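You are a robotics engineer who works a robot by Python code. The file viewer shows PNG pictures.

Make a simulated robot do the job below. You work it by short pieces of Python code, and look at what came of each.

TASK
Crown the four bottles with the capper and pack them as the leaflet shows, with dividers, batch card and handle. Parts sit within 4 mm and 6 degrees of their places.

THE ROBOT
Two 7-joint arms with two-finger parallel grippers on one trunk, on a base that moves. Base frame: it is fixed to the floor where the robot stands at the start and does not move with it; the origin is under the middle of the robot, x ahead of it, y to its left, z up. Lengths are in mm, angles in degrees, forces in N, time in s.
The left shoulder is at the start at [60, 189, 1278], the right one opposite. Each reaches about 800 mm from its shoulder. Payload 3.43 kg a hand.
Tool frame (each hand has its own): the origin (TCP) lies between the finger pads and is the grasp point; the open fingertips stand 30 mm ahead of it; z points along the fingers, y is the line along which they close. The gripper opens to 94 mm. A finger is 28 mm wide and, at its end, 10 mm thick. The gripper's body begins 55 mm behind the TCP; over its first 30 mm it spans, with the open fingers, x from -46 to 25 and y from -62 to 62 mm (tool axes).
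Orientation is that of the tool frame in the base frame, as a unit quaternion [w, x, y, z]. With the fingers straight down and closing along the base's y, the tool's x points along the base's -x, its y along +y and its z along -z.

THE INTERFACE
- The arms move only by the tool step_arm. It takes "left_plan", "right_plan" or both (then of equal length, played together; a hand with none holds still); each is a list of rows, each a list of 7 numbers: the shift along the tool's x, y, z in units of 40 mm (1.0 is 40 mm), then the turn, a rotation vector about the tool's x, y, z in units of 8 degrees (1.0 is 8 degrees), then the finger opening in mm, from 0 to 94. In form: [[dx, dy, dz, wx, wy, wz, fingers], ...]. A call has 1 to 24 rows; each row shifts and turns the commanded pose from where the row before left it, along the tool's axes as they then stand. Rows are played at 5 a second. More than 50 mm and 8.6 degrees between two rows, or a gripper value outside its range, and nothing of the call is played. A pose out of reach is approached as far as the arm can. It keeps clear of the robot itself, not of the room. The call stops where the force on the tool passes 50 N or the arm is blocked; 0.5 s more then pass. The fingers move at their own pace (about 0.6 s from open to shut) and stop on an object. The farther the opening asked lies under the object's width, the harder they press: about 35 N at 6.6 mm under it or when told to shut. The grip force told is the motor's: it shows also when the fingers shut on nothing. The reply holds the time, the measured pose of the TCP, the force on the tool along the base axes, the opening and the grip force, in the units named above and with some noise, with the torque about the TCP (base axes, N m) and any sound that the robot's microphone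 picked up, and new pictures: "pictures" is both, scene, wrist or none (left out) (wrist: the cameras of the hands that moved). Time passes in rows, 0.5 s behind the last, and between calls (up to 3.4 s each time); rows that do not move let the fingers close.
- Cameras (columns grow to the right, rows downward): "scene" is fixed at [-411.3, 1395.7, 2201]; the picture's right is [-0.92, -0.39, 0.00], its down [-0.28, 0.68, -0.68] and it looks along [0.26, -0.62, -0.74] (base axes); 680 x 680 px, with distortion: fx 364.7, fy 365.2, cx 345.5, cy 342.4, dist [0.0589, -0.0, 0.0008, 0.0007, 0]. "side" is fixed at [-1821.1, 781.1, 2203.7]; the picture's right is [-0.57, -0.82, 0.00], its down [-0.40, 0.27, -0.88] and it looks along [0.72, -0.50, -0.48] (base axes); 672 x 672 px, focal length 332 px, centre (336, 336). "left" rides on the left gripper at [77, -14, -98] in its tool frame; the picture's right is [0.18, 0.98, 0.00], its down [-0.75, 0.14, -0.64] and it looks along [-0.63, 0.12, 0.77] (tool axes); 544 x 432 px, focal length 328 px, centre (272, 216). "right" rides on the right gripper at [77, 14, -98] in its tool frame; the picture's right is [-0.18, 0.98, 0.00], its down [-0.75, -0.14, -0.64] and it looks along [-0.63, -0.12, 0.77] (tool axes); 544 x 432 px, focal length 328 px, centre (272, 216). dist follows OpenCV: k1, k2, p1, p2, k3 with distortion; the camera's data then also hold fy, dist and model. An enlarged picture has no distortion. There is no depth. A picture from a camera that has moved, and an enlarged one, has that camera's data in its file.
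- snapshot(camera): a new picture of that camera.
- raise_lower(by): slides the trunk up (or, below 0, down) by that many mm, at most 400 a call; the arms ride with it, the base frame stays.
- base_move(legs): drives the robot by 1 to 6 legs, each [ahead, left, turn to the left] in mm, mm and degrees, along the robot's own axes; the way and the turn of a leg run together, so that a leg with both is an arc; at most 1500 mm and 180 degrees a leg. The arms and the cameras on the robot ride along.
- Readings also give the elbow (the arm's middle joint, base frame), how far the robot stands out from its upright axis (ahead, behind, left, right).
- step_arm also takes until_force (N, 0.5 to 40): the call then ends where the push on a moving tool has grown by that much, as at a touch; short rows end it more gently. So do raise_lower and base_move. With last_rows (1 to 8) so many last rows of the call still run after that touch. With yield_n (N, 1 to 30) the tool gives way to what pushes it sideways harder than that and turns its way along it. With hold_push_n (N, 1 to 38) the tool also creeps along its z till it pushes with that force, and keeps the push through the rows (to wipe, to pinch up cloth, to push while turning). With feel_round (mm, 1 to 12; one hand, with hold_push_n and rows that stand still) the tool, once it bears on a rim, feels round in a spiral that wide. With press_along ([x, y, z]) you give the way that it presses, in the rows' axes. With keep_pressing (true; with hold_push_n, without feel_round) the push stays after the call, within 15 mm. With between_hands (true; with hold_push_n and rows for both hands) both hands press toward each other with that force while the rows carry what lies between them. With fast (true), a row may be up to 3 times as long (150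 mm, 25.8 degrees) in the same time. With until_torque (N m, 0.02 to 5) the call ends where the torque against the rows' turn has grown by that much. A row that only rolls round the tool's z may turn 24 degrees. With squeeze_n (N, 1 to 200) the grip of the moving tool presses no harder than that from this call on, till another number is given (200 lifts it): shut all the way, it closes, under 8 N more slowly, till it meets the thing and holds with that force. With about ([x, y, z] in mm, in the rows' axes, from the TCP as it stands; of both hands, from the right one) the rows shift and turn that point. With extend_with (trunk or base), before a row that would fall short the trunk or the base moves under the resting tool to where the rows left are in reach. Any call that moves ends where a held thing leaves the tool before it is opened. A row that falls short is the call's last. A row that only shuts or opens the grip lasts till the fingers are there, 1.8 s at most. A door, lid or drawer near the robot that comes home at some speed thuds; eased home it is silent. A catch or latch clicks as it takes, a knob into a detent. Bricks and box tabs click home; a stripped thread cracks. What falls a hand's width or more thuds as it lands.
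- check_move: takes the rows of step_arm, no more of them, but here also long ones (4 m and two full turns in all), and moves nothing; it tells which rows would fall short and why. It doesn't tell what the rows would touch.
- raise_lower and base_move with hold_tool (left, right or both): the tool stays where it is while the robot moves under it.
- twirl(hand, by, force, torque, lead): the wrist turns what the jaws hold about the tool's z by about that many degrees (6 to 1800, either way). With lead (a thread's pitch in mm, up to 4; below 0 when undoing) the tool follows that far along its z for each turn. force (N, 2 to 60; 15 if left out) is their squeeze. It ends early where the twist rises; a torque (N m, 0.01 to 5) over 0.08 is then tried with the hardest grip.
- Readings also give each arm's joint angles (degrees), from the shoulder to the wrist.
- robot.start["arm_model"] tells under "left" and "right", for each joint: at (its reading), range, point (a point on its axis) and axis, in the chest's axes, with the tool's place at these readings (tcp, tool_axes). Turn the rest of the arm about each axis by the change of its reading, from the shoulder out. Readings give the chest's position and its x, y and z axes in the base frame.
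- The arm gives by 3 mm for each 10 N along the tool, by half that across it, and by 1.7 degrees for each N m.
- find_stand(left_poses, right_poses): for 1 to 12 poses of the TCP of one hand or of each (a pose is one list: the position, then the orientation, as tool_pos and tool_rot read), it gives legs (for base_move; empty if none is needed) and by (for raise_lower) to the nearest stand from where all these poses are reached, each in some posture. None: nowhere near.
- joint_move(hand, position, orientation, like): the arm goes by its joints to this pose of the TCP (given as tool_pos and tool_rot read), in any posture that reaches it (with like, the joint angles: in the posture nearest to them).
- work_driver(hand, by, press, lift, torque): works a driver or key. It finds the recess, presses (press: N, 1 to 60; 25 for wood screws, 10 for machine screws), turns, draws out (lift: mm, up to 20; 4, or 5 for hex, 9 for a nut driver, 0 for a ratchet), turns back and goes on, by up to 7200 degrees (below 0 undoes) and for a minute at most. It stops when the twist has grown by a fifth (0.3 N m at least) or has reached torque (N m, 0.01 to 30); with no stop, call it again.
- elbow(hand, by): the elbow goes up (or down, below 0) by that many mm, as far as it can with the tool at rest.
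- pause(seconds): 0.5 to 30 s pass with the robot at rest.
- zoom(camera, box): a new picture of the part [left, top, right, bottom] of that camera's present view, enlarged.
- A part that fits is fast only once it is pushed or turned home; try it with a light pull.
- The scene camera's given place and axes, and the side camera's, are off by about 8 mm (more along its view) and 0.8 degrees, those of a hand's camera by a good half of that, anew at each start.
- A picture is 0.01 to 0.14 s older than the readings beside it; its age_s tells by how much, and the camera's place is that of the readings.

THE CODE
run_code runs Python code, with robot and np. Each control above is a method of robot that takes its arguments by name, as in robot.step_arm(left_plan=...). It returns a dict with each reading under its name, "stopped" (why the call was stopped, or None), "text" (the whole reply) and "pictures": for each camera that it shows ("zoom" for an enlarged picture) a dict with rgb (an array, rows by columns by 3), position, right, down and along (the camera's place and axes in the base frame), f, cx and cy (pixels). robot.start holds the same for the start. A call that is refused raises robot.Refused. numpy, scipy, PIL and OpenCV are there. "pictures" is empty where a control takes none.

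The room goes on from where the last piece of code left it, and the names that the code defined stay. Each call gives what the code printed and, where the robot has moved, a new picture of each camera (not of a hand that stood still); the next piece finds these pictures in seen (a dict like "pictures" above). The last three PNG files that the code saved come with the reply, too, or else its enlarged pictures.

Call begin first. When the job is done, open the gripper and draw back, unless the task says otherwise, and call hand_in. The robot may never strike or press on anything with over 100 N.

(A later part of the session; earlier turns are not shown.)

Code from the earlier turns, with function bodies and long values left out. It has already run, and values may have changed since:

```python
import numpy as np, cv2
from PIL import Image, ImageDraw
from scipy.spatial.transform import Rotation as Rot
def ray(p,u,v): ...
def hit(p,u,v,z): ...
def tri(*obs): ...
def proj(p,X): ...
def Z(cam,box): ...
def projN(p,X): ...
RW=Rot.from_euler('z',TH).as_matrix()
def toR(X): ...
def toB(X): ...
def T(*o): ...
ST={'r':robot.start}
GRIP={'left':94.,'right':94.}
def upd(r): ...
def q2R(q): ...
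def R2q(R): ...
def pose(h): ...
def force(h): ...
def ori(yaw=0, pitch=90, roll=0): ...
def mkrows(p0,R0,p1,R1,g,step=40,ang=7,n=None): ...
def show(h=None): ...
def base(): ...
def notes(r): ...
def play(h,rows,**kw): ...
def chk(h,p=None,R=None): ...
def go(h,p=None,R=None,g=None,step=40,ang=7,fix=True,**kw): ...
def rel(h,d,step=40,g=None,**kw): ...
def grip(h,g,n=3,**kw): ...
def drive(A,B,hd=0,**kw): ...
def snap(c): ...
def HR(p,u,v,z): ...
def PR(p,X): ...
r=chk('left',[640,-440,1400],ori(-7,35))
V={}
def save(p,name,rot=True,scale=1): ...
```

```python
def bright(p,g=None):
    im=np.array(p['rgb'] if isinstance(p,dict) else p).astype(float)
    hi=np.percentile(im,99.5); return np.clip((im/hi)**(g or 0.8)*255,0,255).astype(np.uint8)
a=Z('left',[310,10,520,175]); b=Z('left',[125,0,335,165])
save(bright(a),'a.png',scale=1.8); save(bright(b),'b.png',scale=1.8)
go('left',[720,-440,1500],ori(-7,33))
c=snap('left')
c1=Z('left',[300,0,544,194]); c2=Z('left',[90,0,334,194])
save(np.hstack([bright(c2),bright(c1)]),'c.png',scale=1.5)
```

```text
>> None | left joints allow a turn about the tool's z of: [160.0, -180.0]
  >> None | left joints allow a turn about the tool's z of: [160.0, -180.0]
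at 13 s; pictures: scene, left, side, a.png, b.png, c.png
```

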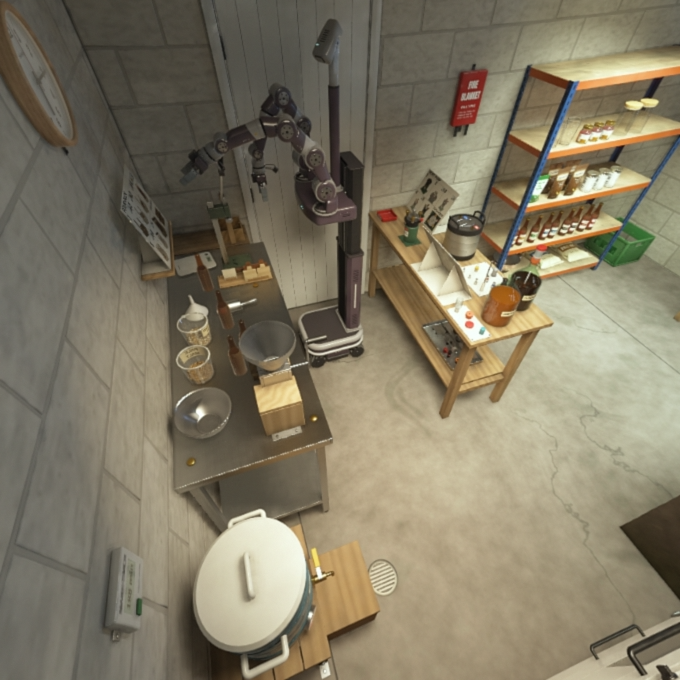

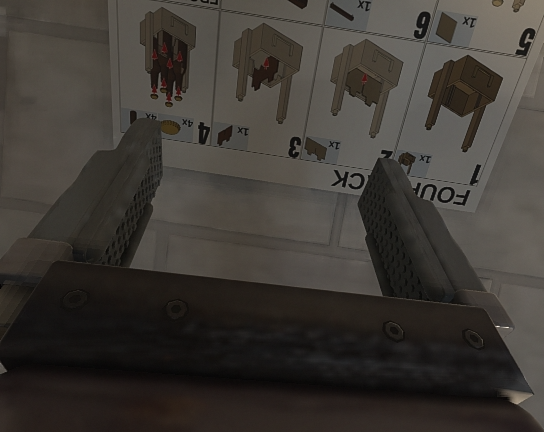

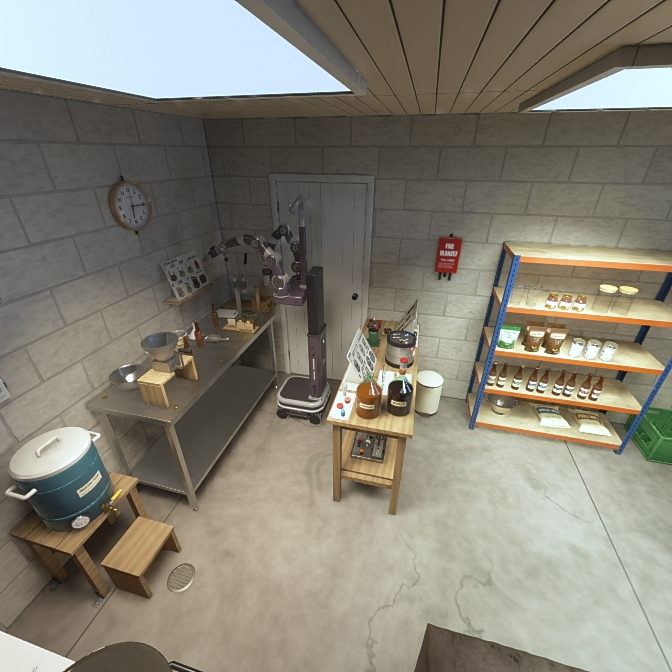

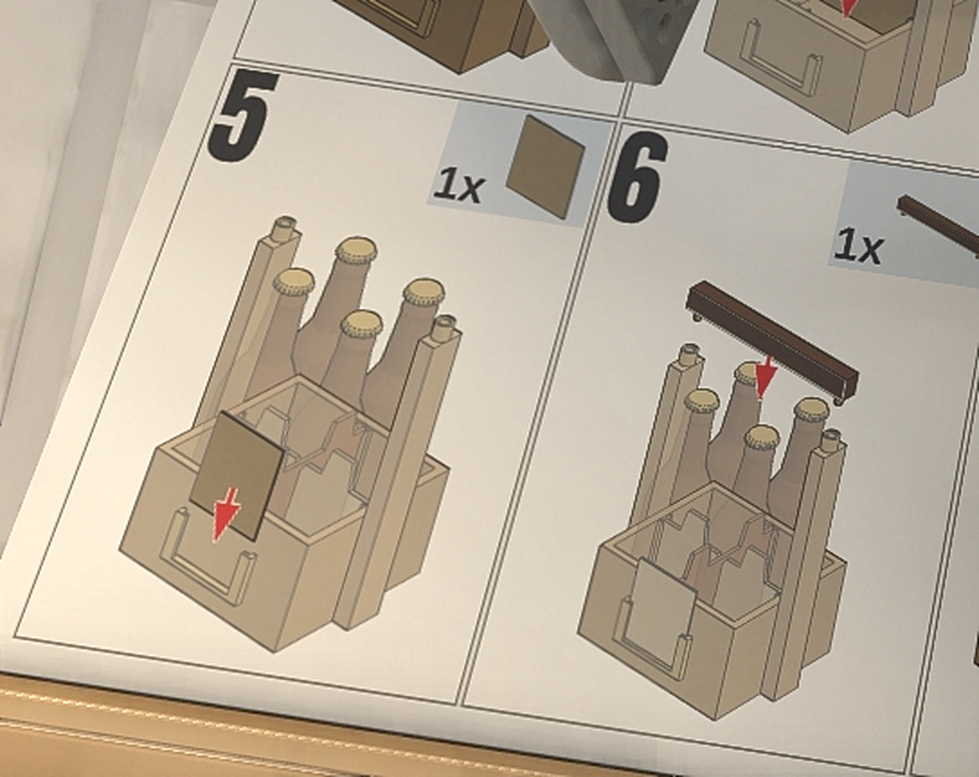

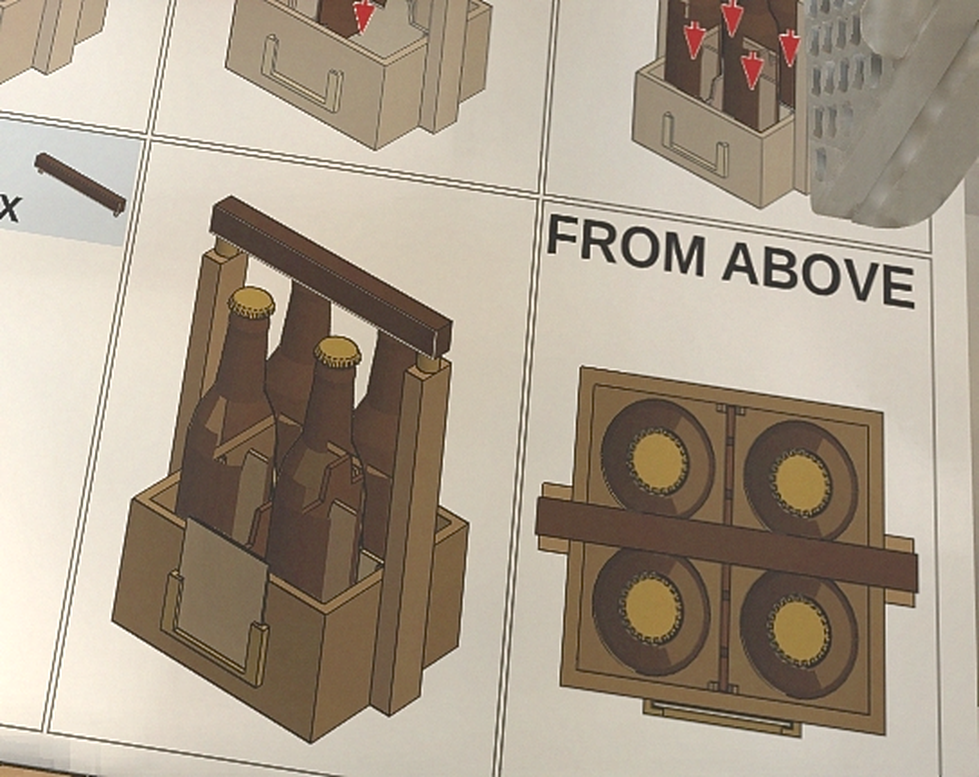

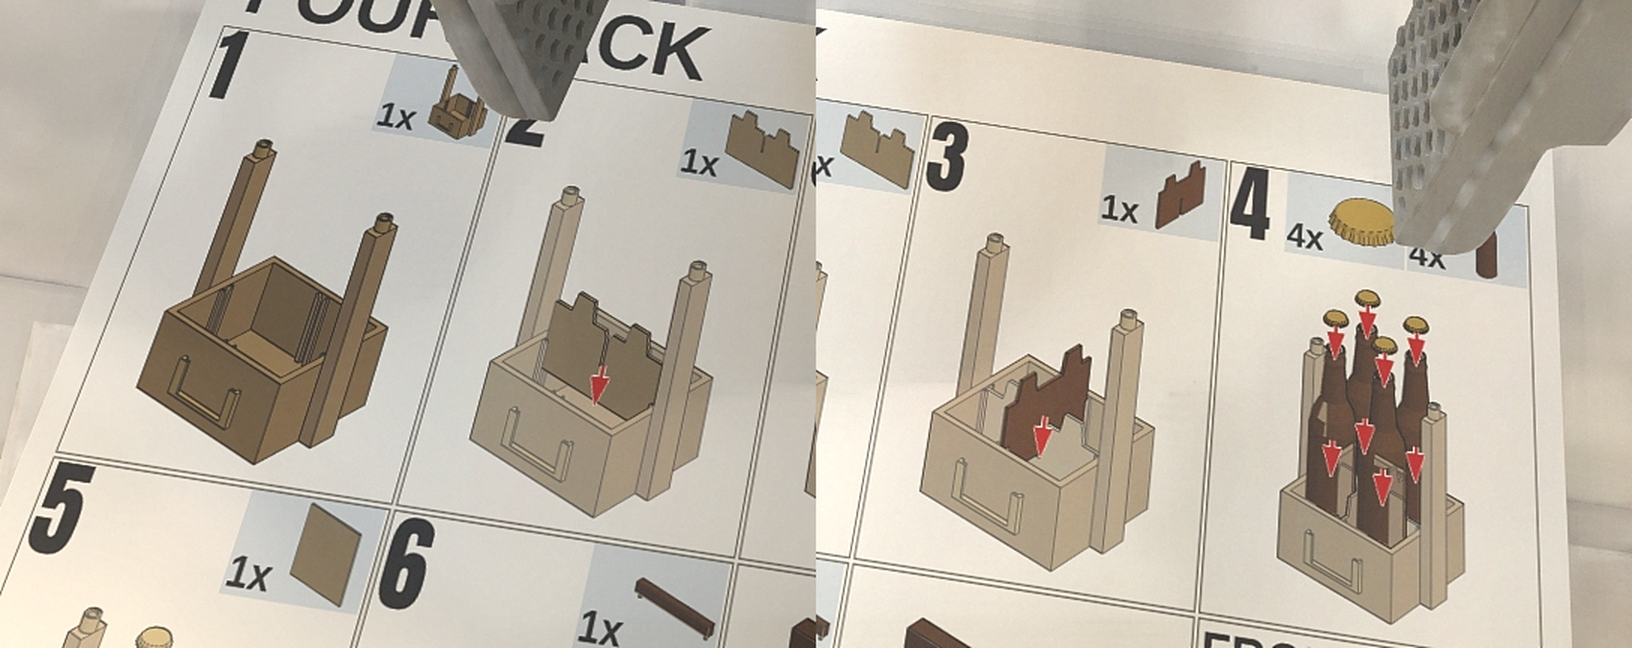

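```python
_notes=notes
def notes(r):
    ex=[l for l in r['text'].split('\n') if not any(l.startswith(k) for k in ['time','left_','right_','trunk travel','robot x','stands out','chest ','left joints allow','right joints allow'])]
    ex=[l for l in ex if l.strip()]
    if ex or r['stopped']: print('  >>',r['stopped'],'|',' / '.join(ex))
CAM={}
for h in ['left','right']:
    p=robot.start['pictures'][h]; R=q2R(robot.start[h+'_tool_rot']); t=np.array(robot.start[h+'_tool_pos'])
    CAM[h]=(R.T@(p['position']-t),R.T@np.c_[p['right'],p['down'],p['along']])
    print(CAM[h])
def lookpos(h,R,target,dist,uv=(272,120)):
    t,C=CAM[h]; d=C@np.array([(uv[0]-272)/328.3,(uv[1]-216)/328.3,1]); d/=np.linalg.norm(d)
    return np.array(target,float)-dist*(R@d)-R@t
LC=np.array([965,-440,1340.])
cal={'left':[V.get('dummy')][:0],'right':[]}
cal['left'].append(c)
plan=[(-7,35,0,300),(-25,25,30,260),(-10,35,75,280),(10,45,30,240),(5,20,-30,270),(-10,35,-75,280),(-25,50,-30,230),(-7,45,0,200)]
for y,p,ro,d in plan:
    R=ori(y,p,ro); P=lookpos('left',R,LC,d); print(P,chk('left',P,R)['text'][:150])
```

```text
(array([ 78.03, -15.04, -97.4 ]), array([[ 0.18, -0.76, -0.63],
       [ 0.98,  0.14,  0.12],
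       [ 0.  , -0.64,  0.77]]))
(array([ 77.29,  14.21, -96.92]), array([[-0.18, -0.75, -0.63],
       [ 0.98, -0.14, -0.12],
       [-0.  , -0.64,  0.77]]))
[ 797.13 -426.13 1409.4 ] every row is in reach
[ 844.17 -374.05 1379.04] every row is in reach
[ 834.04 -387.06 1420.49] every row is in reach
[ 867.98 -450.98 1416.02] left hand would fall short: row 7, 8 (row 7: joint 6 at its end (1 is at the shoulder); short by 23.0 mm and 3.0 degrees; no clear posture reaches the
[ 818.51 -470.76 1370.77] every row is in reach
[ 829.09 -448.64 1428.8 ] every row is in reach
[ 888.92 -412.82 1420.66] left hand would fall short: row 5, 6, 7, 8 (row 5: joint 6 at its end (1 is at the shoulder); short by 9.0 mm and 1.0 degrees; no clear posture reache
[ 904.4  -432.   1400.49] left hand would fall short: row 6, 7, 8 (row 6: joint 6 at its end (1 is at the shoulder); short by 20.0 mm and 1.0 degrees; no clear posture reaches
at 13 s; pictures: scene, side
```

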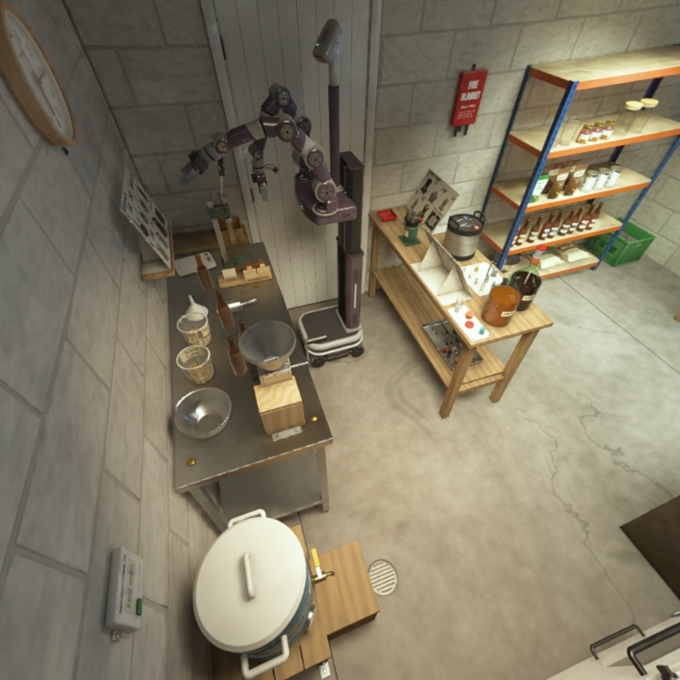

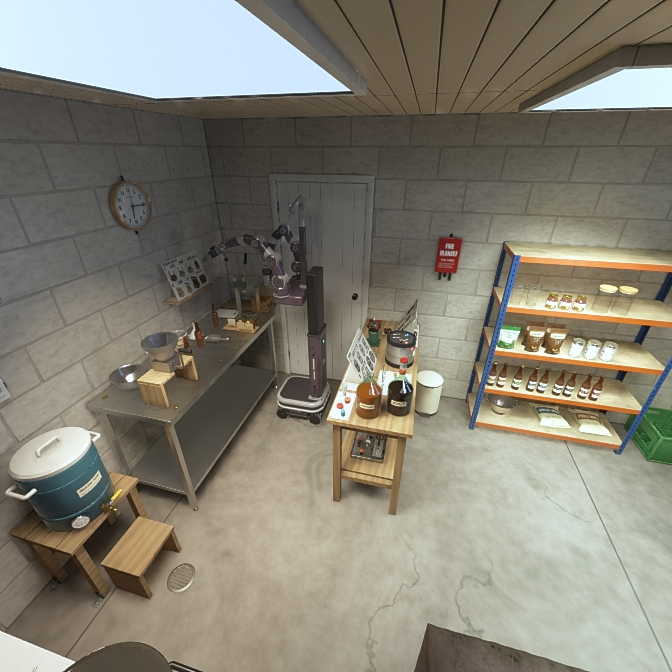

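```python
for i in range(3):
    r=robot.snapshot(camera='left'); print(r['pictures']['left']['position'],r['pictures']['left']['along'].round(5).tolist(),r.get('left_tool_pos'))
plan=[(-7,35,0,320),(-25,25,30,280),(-10,33,75,300),(8,35,30,290),(5,20,-30,280),(-10,33,-75,300),(-22,35,-30,280),(-7,25,0,220)]
cal['left']=[]
for y,p,ro,d in plan:
    R=ori(y,p,ro); P=lookpos('left',R,LC,d)
    t=chk('left',P,R)['text']
    if 'every row' not in t: print('skip',y,p,ro); continue
    go('left',P,R,fix=False); r=upd(robot.pause(seconds=0.5))
    cal['left'].append((snap('left'),Z('left',[150,0,400,200]),pose('left')))
    print(pose('left')[0]-P)
save(np.vstack([np.hstack([bright(c[1]) for c in cal['left'][:3]]),np.hstack([bright(c[1]) for c in cal['left'][3:6]])]),'a.png')
```

```text
[ 736.1   69.3 1488. ] [0.7385, 0.6649, 0.1115] None
[ 736.1   69.3 1488. ] [0.7385, 0.6649, 0.1115] None
[ 736.1   69.3 1488. ] [0.7385, 0.6649, 0.1115] None
[ 4.04  0.24 -3.39]
[-2.2  -0.92  2.03]
[-0.54 -0.82  1.17]
[ 0.76  0.35 -0.94]
[-0.85  1.27  0.65]
[ 0.34  1.06 -0.68]
[ 1.9   0.09 -0.46]
[ 0.58  1.16 -0.17]
at 32 s; pictures: scene, left, side, a.png
```

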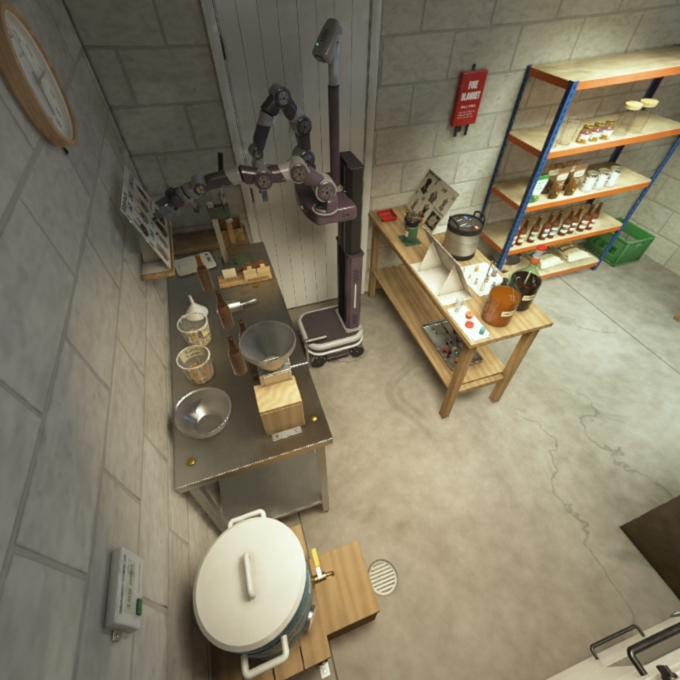

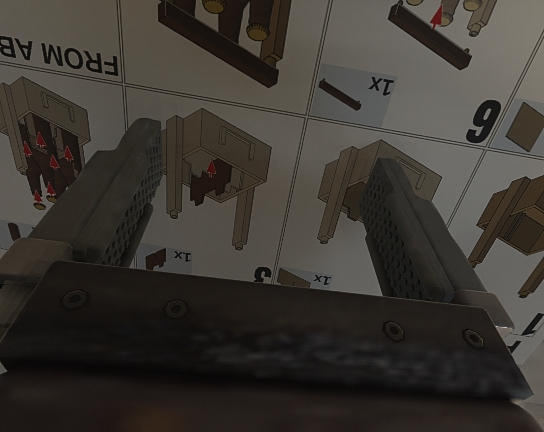

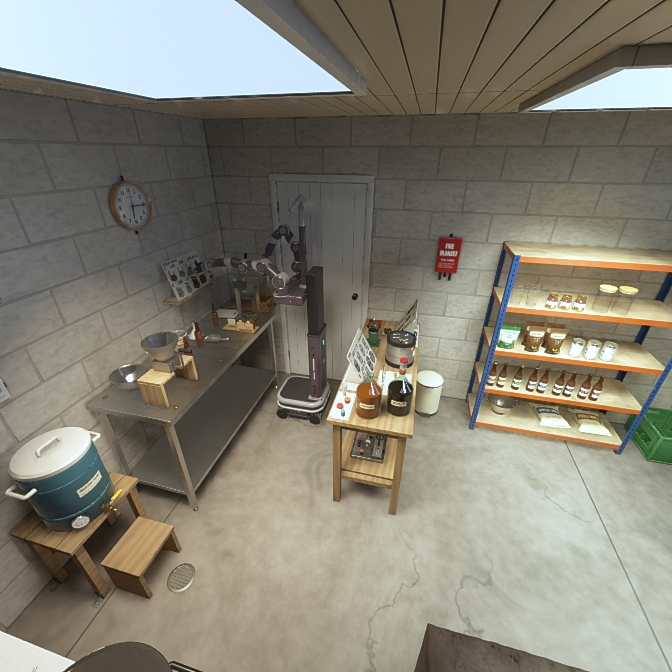

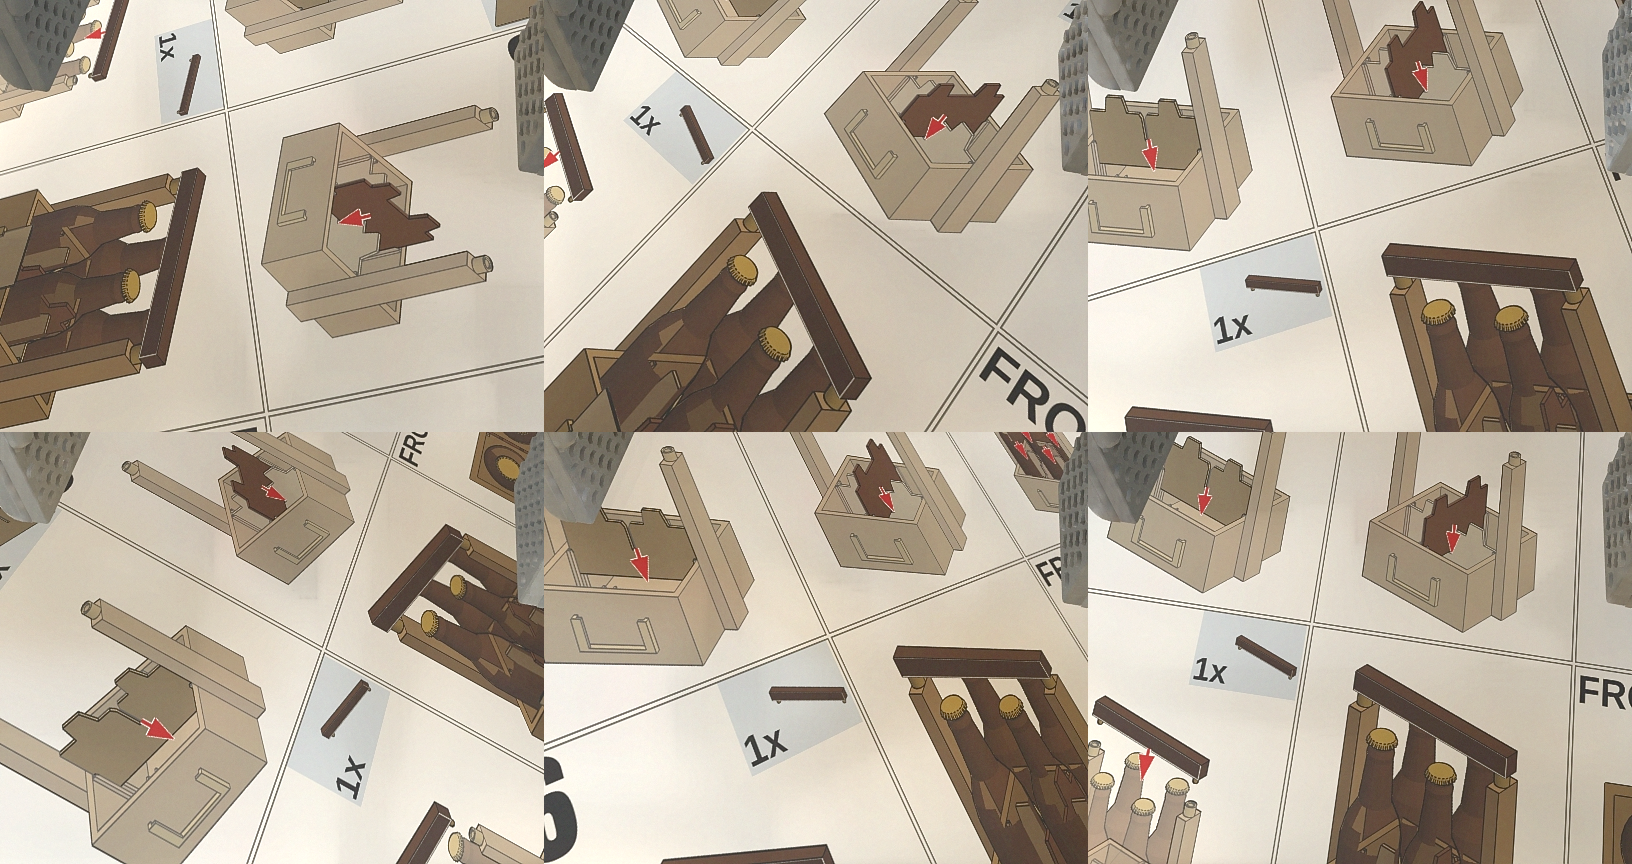

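```python
from scipy.optimize import least_squares
for c in cal['left']:
    p=c[0]; P,R=c[2]; print(R.T@(toR(p['position'])-P), np.degrees(Rot.from_matrix(CAM['left'][1].T@R.T@RW.T@np.c_[p['right'],p['down'],p['along']]).as_rotvec()), c[1]['f'],c[1]['cx'],c[1]['cy'],np.abs(np.array(c[1]['along'])-p['along']).max())
def cmat(p): 
    M=np.c_[p['right'],p['down'],p['along']]; U,_,Vt=np.linalg.svd(M); return U@Vt
def corr(p,x):
    M=cmat(p); q=dict(p); M2=M@Rot.from_rotvec(np.radians(x[3:6])).as_matrix()
    q['position']=np.array(p['position'])+M@x[:3]; q['right'],q['down'],q['along']=M2.T
    return q
def gmask(h):
    m=np.ones((432,544),np.uint8)*255
    if h=='left':
        polys=[[(0,230),(30,225),(90,145),(135,110),(170,115),(170,215),(145,260),(365,280),(350,200),(375,150),(405,150),(445,200),(485,285),(544,300),(544,432),(0,432)]]
    else:
        polys=[[(0,300),(30,285),(85,200),(130,155),(160,155),(180,205),(165,290),(385,262),(360,190),(362,118),(400,118),(445,155),(500,235),(544,250),(544,432),(0,432)]]
    for pl in polys: cv2.fillPoly(m,[np.array(pl,np.int32)],0)
    return m
def plane_pts(pl,a,b):
    # leaflet plane: origin LC, pl=(offset, yaw, tilt)
    n=Rot.from_euler('zy',[pl[1],pl[2]],degrees=True).as_matrix()
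    e1=n@np.array([0,-1,0.]); e2=n@np.array([0,0,-1.]); o=LC+n@np.array([pl[0],0,0])
    return (o+a[...,None]*e1+b[...,None]*e2)@RW.T
RES=0.5
aa,bb=np.meshgrid(np.arange(-200,260,RES),np.arange(-160,160,RES))
def rect(p,pl,h,full):
    X=plane_pts(pl,aa,bb); u,v=projN(p,X)
    g=cv2.cvtColor(np.array(p['rgb']),cv2.COLOR_RGB2GRAY)
    im=cv2.remap(g,u.astype(np.float32),v.astype(np.float32),cv2.INTER_LINEAR)
    uf,vf=projN(full,X)
    m=cv2.remap(gmask(h),uf.astype(np.float32),vf.astype(np.float32),cv2.INTER_NEAREST)
    m[(u<3)|(v<3)|(u>g.shape[1]-4)|(v>g.shape[0]-4)]=0
    im=im.astype(np.float32); im=(im-cv2.GaussianBlur(im,(0,0),8))/(cv2.GaussianBlur(im,(0,0),20)+5)
    return cv2.GaussianBlur(im,(0,0),1.0),m,u,v
def tracks(views,pl,sr=22):
    # views: list of (pic, raw pic, hand, full pic)
    Rr=[rect(p,pl,h,f) for p,raw,h,f in views]; W=22
    ms=[cv2.erode(r[1],np.ones((2*W+1,2*W+1),np.uint8)) for r in Rr]
    out=[];used=np.zeros(aa.shape,np.uint8)
    for i,r in enumerate(Rr):
        pts=cv2.goodFeaturesToTrack(r[0],60,0.08,22,mask=cv2.bitwise_and(ms[i],255-used),blockSize=9)
        if pts is None: continue
        for x,y in pts[:,0].astype(int):
            if min(x,y)<W+sr+1 or x>aa.shape[1]-W-sr-2 or y>aa.shape[0]-W-sr-2: continue
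            cv2.circle(used,(int(x),int(y)),18,255,-1)
            t=r[0][y-W:y+W+1,x-W:x+W+1]; tr=[(i,r[2][y,x],r[3][y,x])]
            for j,s in enumerate(Rr):
                if j==i or not ms[j][y,x]: continue
                cc=cv2.matchTemplate(s[0][y-W-sr:y+W+sr+1,x-W-sr:x+W+sr+1],t,cv2.TM_CCOEFF_NORMED)
                _,mx,_,(px,py)=cv2.minMaxLoc(cc)
                if mx<0.8 or min(px,py)<1 or max(px,py)>2*sr-1: continue
                dx=0.5*(cc[py,px-1]-cc[py,px+1])/(cc[py,px-1]-2*mx+cc[py,px+1]); dy=0.5*(cc[py-1,px]-cc[py+1,px])/(cc[py-1,px]-2*mx+cc[py+1,px])
                X=plane_pts(pl,np.array(aa[y,x]+(px+dx-sr)*RES),np.array(bb[y,x]+(py+dy-sr)*RES))
                tr.append((j,*proj(views[j][0],X)))
            if len(tr)>=3: out.append(tr)
    return out
def solve(raws,hands,trs,x0):
    I=np.array([(k,j) for k,t in enumerate(trs) for j,_,_ in t]); UV=np.array([(u,v) for t in trs for _,u,v in t])
    def f(x,ret=False):
        ps=[corr(p,x[0:6] if h=='left' else x[6:12]) for p,h in zip(raws,hands)]
        n=Rot.from_euler('zy',[x[13],x[14]],degrees=True).as_matrix(); N=RW@n[:,0]; o=toB(LC+n[:,0]*x[12])
        P=np.zeros((len(I),3))
        for j,p in enumerate(ps):
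            s=I[:,1]==j
            d=np.outer((UV[s,0]-p['cx'])/p['f'],p['right'])+np.outer((UV[s,1]-p['cy'])/p['f'],p['down'])+p['along']
            P[s]=p['position']+d*(((o-p['position'])@N)/(d@N))[:,None]
        M=np.zeros((len(trs),3)); np.add.at(M,I[:,0],P); M/=np.bincount(I[:,0])[:,None]
        e=(P-M[I[:,0]])
        if ret: return e,I
        return np.r_[e.ravel(),x[:3]/30,x[3:6]/3,x[6:9]/30,x[9:12]/3]
    s=least_squares(f,x0,loss='soft_l1',f_scale=0.4); e,I=f(s.x,True)
    print('x',s.x,'rms',np.sqrt((e**2).sum(1).mean()),'med',np.median(np.linalg.norm(e,axis=1)),len(trs),len(I))
    print([round(float(np.median(np.linalg.norm(e[I[:,1]==j],axis=1))),2) if (I[:,1]==j).any() else None for j in range(len(raws))])
    return s.x
xc=np.zeros(15); xc[14]=15
def calib(it=3):
    global xc
    for k in range(it):
        views=[]
        for h in ['left','right']:
            x=xc[:6] if h=='left' else xc[6:12]
            for c in cal[h]:
                for p in c[:2]: views.append((corr(p,x),p,h,corr(c[0],x)))
        trs=tracks(views,xc[12:15],sr=26 if k==0 else 10)
        xc=solve([v[1] for v in views],[v[2] for v in views],trs,xc)
calib()
```

```text
[ 78.72 -15.73 -98.62] [-0.24  0.17 -0.07] 709.1 265.5 466.6 0.0
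[ 76.36 -15.44 -98.77] [-0.13  0.03  0.14] 709.1 265.5 466.6 0.0
[ 76.36 -15.39 -99.74] [-0.17  0.07 -0.08] 709.1 265.5 466.6 0.0
[ 78.14 -14.96 -99.33] [-0.27  0.15 -0.01] 709.1 265.5 466.6 0.0
[ 78.81 -13.06 -99.56] [-0.09  0.04  0.03] 709.1 265.5 466.6 0.0
[ 78.56 -14.4  -98.58] [-0.12  0.12  0.04] 709.1 265.5 466.6 0.0
[ 79.09 -15.02 -99.02] [-0.11 -0.02 -0.21] 709.1 265.5 466.6 0.0
[  77.94  -15.01 -100.86] [-0.12  0.07 -0.04] 709.1 265.5 466.6 0.0
x [  0.5  -11.47  19.28  -1.74   1.9   -5.96  -0.     0.    -0.    -0.    -0.    -0.   -23.83   8.08   4.98] rms 3.257460056334504 med 1.1160570601006925 89 527
[0.69, 0.68, 10.93, 15.91, 3.41, 2.57, 0.65, 0.51, 10.74, 10.87, 2.93, 2.28, 1.14, 0.96, 1.61, 1.33]
x [  0.62  -3.18  -1.34  -1.23   0.1    1.13  -0.    -0.    -0.    -0.     0.     0.   -34.52   0.79  13.41] rms 2.0535500898529713 med 0.4716683858752407 83 589
[0.57, 0.37, 0.74, 0.84, 0.77, 0.87, 0.25, 0.26, 0.66, 0.87, 0.77, 0.45, 0.57, 0.4, 0.33, 0.34]
x [ -0.35  -0.89  -3.65  -0.81   0.31   0.9    0.    -0.     0.    -0.    -0.    -0.   -35.59  -0.06  14.87] rms 0.6254428972069859 med 0.5623538663996197 129 1116
[0.88, 0.7, 0.35, 0.54, 0.5, 0.6, 0.4, 0.22, 0.57, 0.73, 0.78, 0.54, 0.64, 0.57, 0.19, 0.24]
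at 32 s; pictures: none, as the robot has not moved
```

```python
calib(2)
for i in range(8):
    r=upd(robot.pause(seconds=0.5)); p=snap('left'); P,R=pose('left')
    print(P,toR(p['position']),R.T@(toR(p['position'])-P),np.degrees(Rot.from_matrix(CAM['left'][1].T@R.T@RW.T@cmat(p)).as_rotvec()),(p['along']*1000).round(1),r['robot x, y, heading'])
```

```text
x [ -0.38  -0.38  -4.48  -0.74   0.34   0.79   0.     0.     0.    -0.    -0.     0.   -35.7   -0.15  14.9 ] rms 0.6284564274621278 med 0.5665532373876633 136 1086
[0.91, 0.76, 0.36, 0.5, 0.49, 0.55, 0.42, 0.24, 0.59, 0.69, 0.82, 0.58, 0.66, 0.59, 0.21, 0.28]
x [ -0.38  -0.34  -4.59  -0.74   0.34   0.78   0.    -0.    -0.    -0.    -0.    -0.   -35.72  -0.14  14.91] rms 0.6265674185658348 med 0.5648308844729028 134 1071
[0.92, 0.75, 0.4, 0.54, 0.49, 0.55, 0.4, 0.23, 0.58, 0.69, 0.83, 0.59, 0.66, 0.6, 0.19, 0.3]
[ 867.94 -427.86 1376.5 ] [ 742.54 -427.99 1348.8 ] [  77.97  -14.96 -100.93] [-0.12  0.06 -0.04] [718.1 651.2 245.5] [431.1, -392.8, 41.9]
[ 868.01 -427.79 1376.4 ] [ 742.62 -428.06 1348.7 ] [  77.96  -15.09 -100.91] [-0.11  0.07 -0.04] [718.1 651.3 245.4] [431.1, -392.8, 41.9]
[ 868.08 -427.86 1376.3 ] [ 742.69 -427.98 1348.7 ] [  77.88  -14.96 -100.98] [-0.11  0.07 -0.04] [718.1 651.3 245.3] [431.1, -392.8, 41.9]
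[ 868.08 -427.86 1376.4 ] [ 742.62 -428.06 1348.7 ] [  77.99  -14.73 -101.04] [-0.07 -0.07 -0.1 ] [718.1 651.2 245.3] [431.1, -392.8, 41.9]
[ 868.01 -427.79 1376.4 ] [ 742.69 -427.98 1348.7 ] [  77.94  -15.01 -100.86] [-0.11  0.07 -0.04] [718.1 651.3 245.3] [431.1, -392.8, 41.9]
[ 868.01 -427.79 1376.4 ] [ 742.69 -427.98 1348.7 ] [  77.94  -15.01 -100.86] [-0.11  0.07 -0.04] [718.1 651.3 245.3] [431.1, -392.8, 41.9]
[ 868.08 -427.86 1376.4 ] [ 742.62 -428.06 1348.7 ] [  78.    -15.04 -100.99] [-0.11  0.07 -0.04] [718.1 651.3 245.3] [431.1, -392.8, 41.9]
[ 868.08 -427.86 1376.4 ] [ 742.62 -428.06 1348.7 ] [  78.    -15.04 -100.99] [-0.11  0.07 -0.04] [718.1 651.3 245.3] [431.1, -392.8, 41.9]
at 37 s; pictures: scene, side
```

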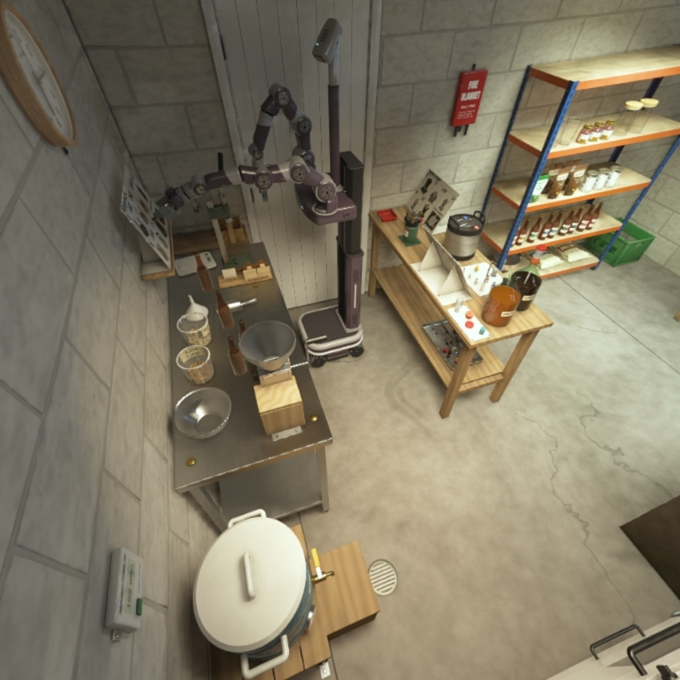

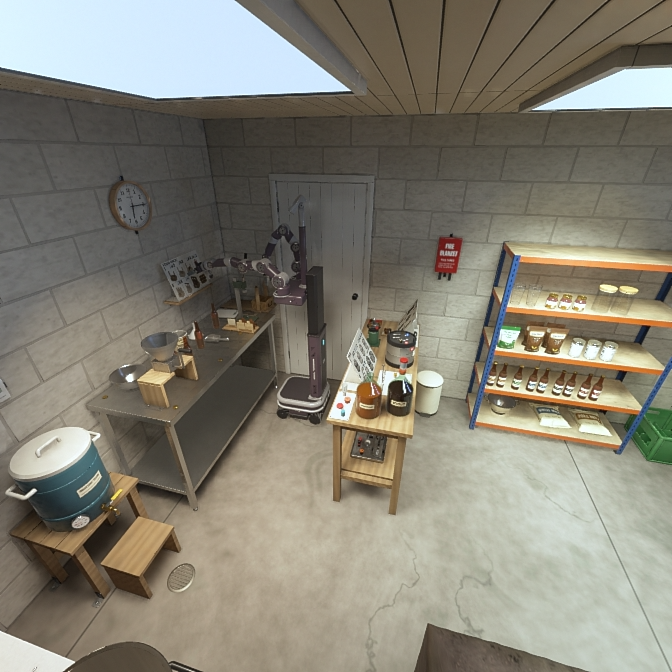

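```python
views=[];poses_=[]
for c in cal['left']:
    for p in c[:2]: views.append((corr(p,xc[:6]),p,'left',corr(c[0],xc[:6]))); poses_.append(c[2])
trs=tracks(views,xc[12:15],sr=10)
def fromtool(p,P,R,h,w=1,wr=1):
    q=dict(p); t=np.array([77,-14 if h=='left' else 14,-98.])
    q['position']=w*toB(P+R@t)+(1-w)*np.array(p['position']); M=RW@R@CAM[h][1]
    M=wr*M+(1-wr)*cmat(p); q['right'],q['down'],q['along']=M.T
    return q
for w,wr in [(0,0),(0.5,0),(1,0),(0,1),(0.5,0.5),(1,1)]:
    print(w,wr); solve([fromtool(v[1],*P,'left',w,wr) for v,P in zip(views,poses_)],['left']*len(views),trs,xc)
```

```text
0 0
x [ -0.37  -0.38  -4.38  -0.74   0.34   0.77  -0.    -0.     0.     0.    -0.     0.   -35.72  -0.16  14.92] rms 0.619932244769272 med 0.5571974596109679 134 1061
[0.91, 0.76, 0.4, 0.52, 0.48, 0.57, 0.42, 0.22, 0.57, 0.68, 0.83, 0.61, 0.66, 0.6, 0.21, 0.31]
0.5 0
x [  0.8    0.14  -6.02  -0.66   0.16   0.6   -0.    -0.    -0.    -0.    -0.    -0.   -34.68  -0.17  15.02] rms 0.45208250796825 med 0.38815443846006586 134 1061
[0.59, 0.52, 0.34, 0.38, 0.37, 0.56, 0.37, 0.19, 0.23, 0.36, 0.27, 0.27, 0.62, 0.57, 0.31, 0.37]
1 0
x [  1.95   0.36  -7.42  -0.6   -0.09   0.66  -0.     0.    -0.     0.     0.     0.   -33.43  -0.2   15.02] rms 0.5471132809788387 med 0.46051923510683346 134 1061
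[0.39, 0.41, 0.46, 0.34, 0.3, 0.51, 0.34, 0.16, 0.84, 0.83, 0.36, 0.66, 0.64, 0.59, 0.58, 0.62]
0 1
x [ -0.71  -0.95  -4.28  -0.96   0.48   0.87   0.     0.    -0.     0.    -0.    -0.   -35.45  -0.12  14.83] rms 0.8273338820627607 med 0.7188474364656429 134 1061
[1.33, 1.18, 0.46, 0.61, 0.52, 0.64, 0.93, 0.74, 0.58, 0.77, 1.15, 0.91, 0.46, 0.42, 0.26, 0.29]
0.5 0.5
x [  0.64  -0.05  -6.18  -0.76   0.24   0.64   0.     0.    -0.    -0.     0.     0.   -34.58  -0.14  14.99] rms 0.5082128309912739 med 0.43956947180396644 134 1061
[0.78, 0.66, 0.29, 0.41, 0.44, 0.65, 0.6, 0.42, 0.31, 0.51, 0.37, 0.26, 0.42, 0.42, 0.25, 0.31]
1 1
x [  1.54  -0.08  -7.85  -0.83   0.1    0.68   0.     0.     0.    -0.     0.    -0.   -33.22  -0.13  14.99] rms 0.6304144471745525 med 0.5243806234351297 134 1061
[0.73, 0.56, 0.26, 0.25, 0.42, 0.75, 0.83, 0.63, 0.92, 1.03, 0.26, 0.42, 0.35, 0.39, 0.43, 0.48]
at 37 s; pictures: none, as the robot has not moved
```

```python
XC={'left':np.array([0.8,0.14,-6.02,-0.66,0.16,0.6]),'right':np.zeros(6)}
def cam(h,box=None):
    p=snap(h) if box is None else Z(h,box)
    P,R=pose(h); q=fromtool(p,P,R,h,0.5,0); q['raw']=dict(q); q['hand']=h
    q=corr(q,XC[h])
    Rt=RW.T@cmat(p)@CAM[h][1].T; t=np.array([77,-14 if h=='left' else 14,-98.])
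    q['R']=Rt; q['P']=toR(q['raw']['position'])-Rt@t
    return q
def PT(p,x): return PR(p,p['P']+p['R']@np.array(x,float))
def mark(p,pts,name=None,rot=False,scale=1,lines=None,br=True):
    im=bright(p) if br else np.array(p['rgb'])
    I=Image.fromarray(im); 
    if scale!=1: I=I.resize((int(I.width*scale),int(I.height*scale)),Image.LANCZOS)
    d=ImageDraw.Draw(I)
    for u,v in pts:
        u*=scale;v*=scale; d.line([u-5,v,u+5,v],fill=(0,255,255)); d.line([u,v-5,u,v+5],fill=(0,255,255))
    for L in (lines or []):
        d.line([(float(u*scale),float(v*scale)) for u,v in L],fill=(0,255,0))
    if name: save(np.array(I),name,rot)
    return np.array(I)
go('left',[760,-420,1400],ori(-7,30))
FL=[];ims=[]
for w in [60,20]:
    grip('left',w,5); p=cam('left',[170,80,370,240]); ww=ST['r']['left_gripper_width']; FL.append((p,ww)); print(ww)
    ims.append(mark(p,[PT(p,[sx*14,sy*ww/2,z]) for sx in (-1,0,1) for sy in (-1,1) for z in (0,30)],scale=1.5))
save(np.hstack(ims),'a.png',False)
```

```text
60.0
20.4
at 41 s; pictures: scene, left, side, a.png
```

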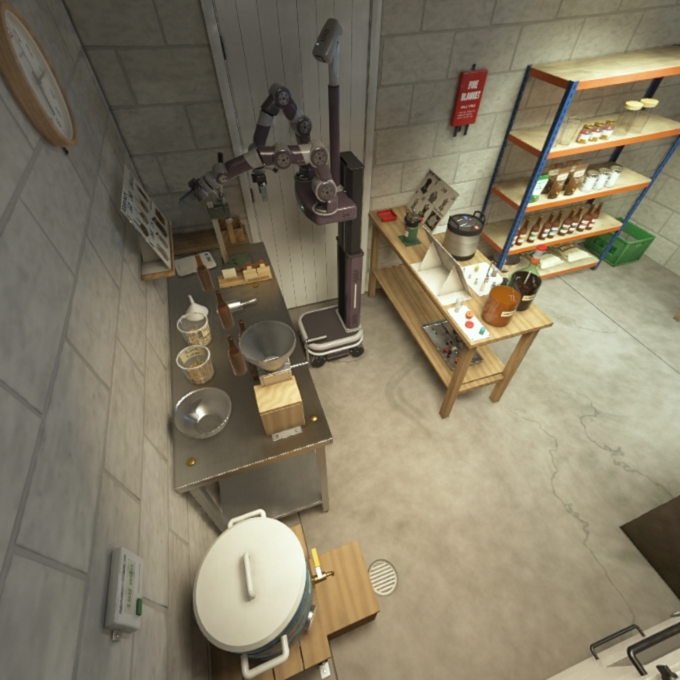

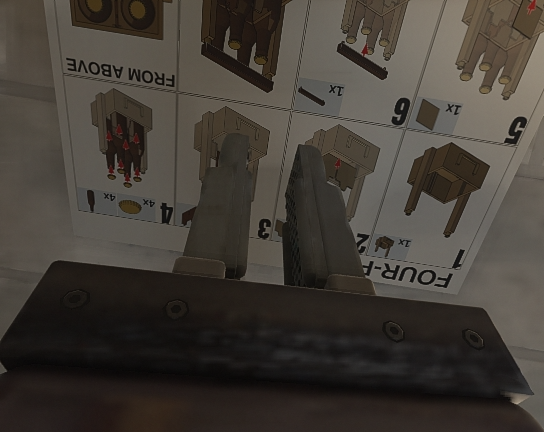

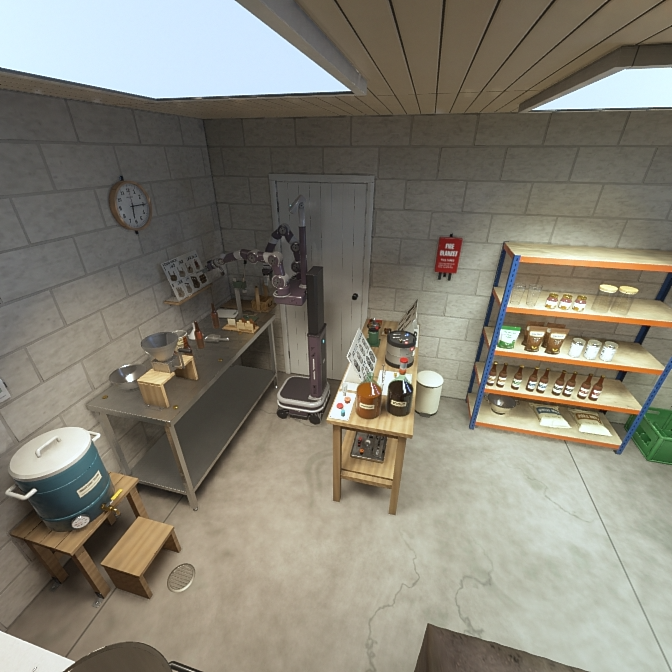

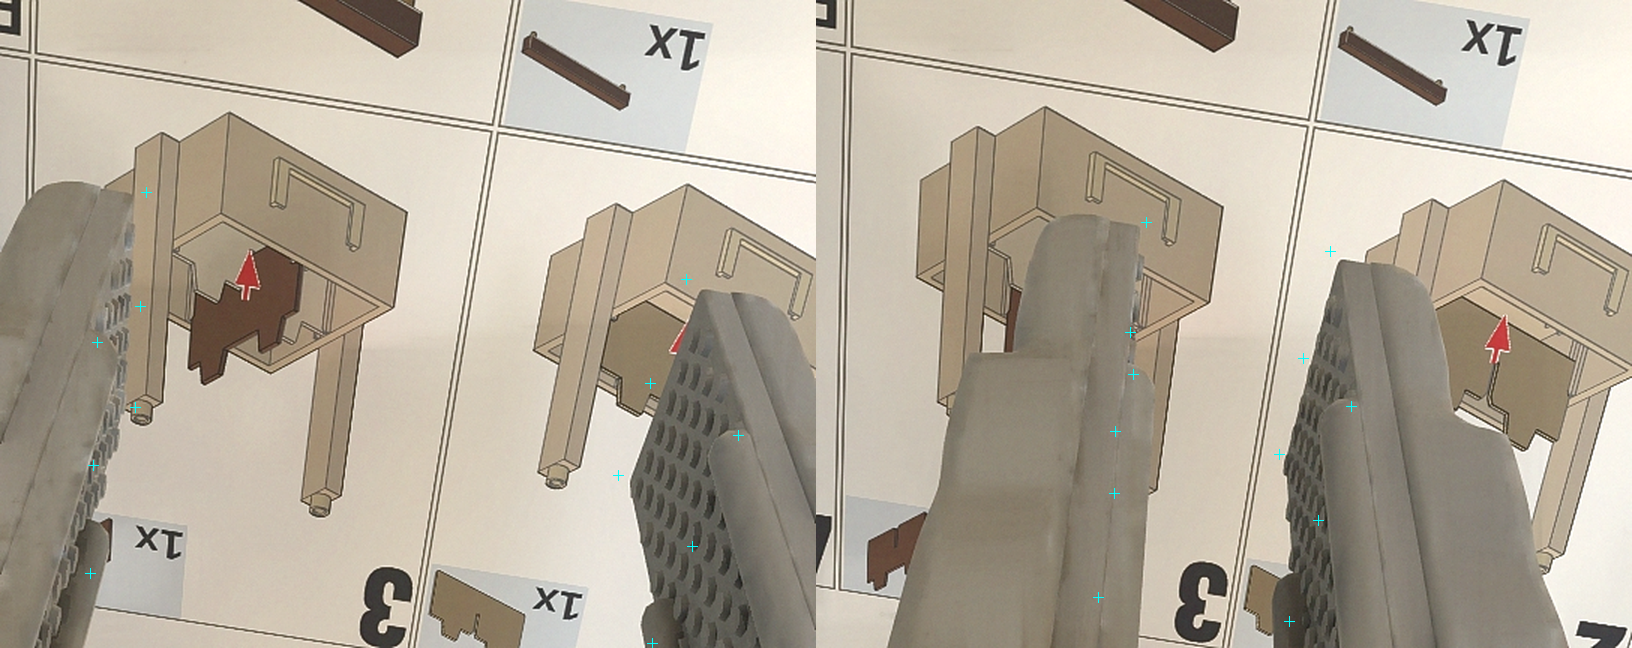

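```python
grip('left',94,1)
R=ori(-80,35); P=np.array([600,-400,1290.])
print(chk('left',P,R)['text'])
go('left',[640,-380,1380],ori(-40,35)); go('left',P,R); show('left')
K={}
K[1]=cam('left'); save(bright(K[1]),'a.png',scale=2)
```

```text
left hand would fall short: row 6, 7, 8 (row 6: joint 6 at its end (1 is at the shoulder); short by 16.0 mm and 6.0 degrees; another posture of the arm reaches the last pose; with extend_with the robot looks for a place from which the rows are in reach)
  >> None | left hand out of reach, approached as far as the arm can: row 2 (row 2: joint 6 at its end (1 is at the shoulder); short by 4.0 mm and 2.0 degrees)
  !! short by [-28.4 -14.1 -63.9] 28.3
left p [ 628.4 -385.9 1353.9] z [ 0.51 -0.64 -0.57] y [ 0.79  0.62 -0.  ] F [0.5 0.5 0.3] w 93.9 gf 0.1 J [18, 10, 52, 64, 68, 56, -112]
at 46 s; pictures: scene, left, side, a.png
```

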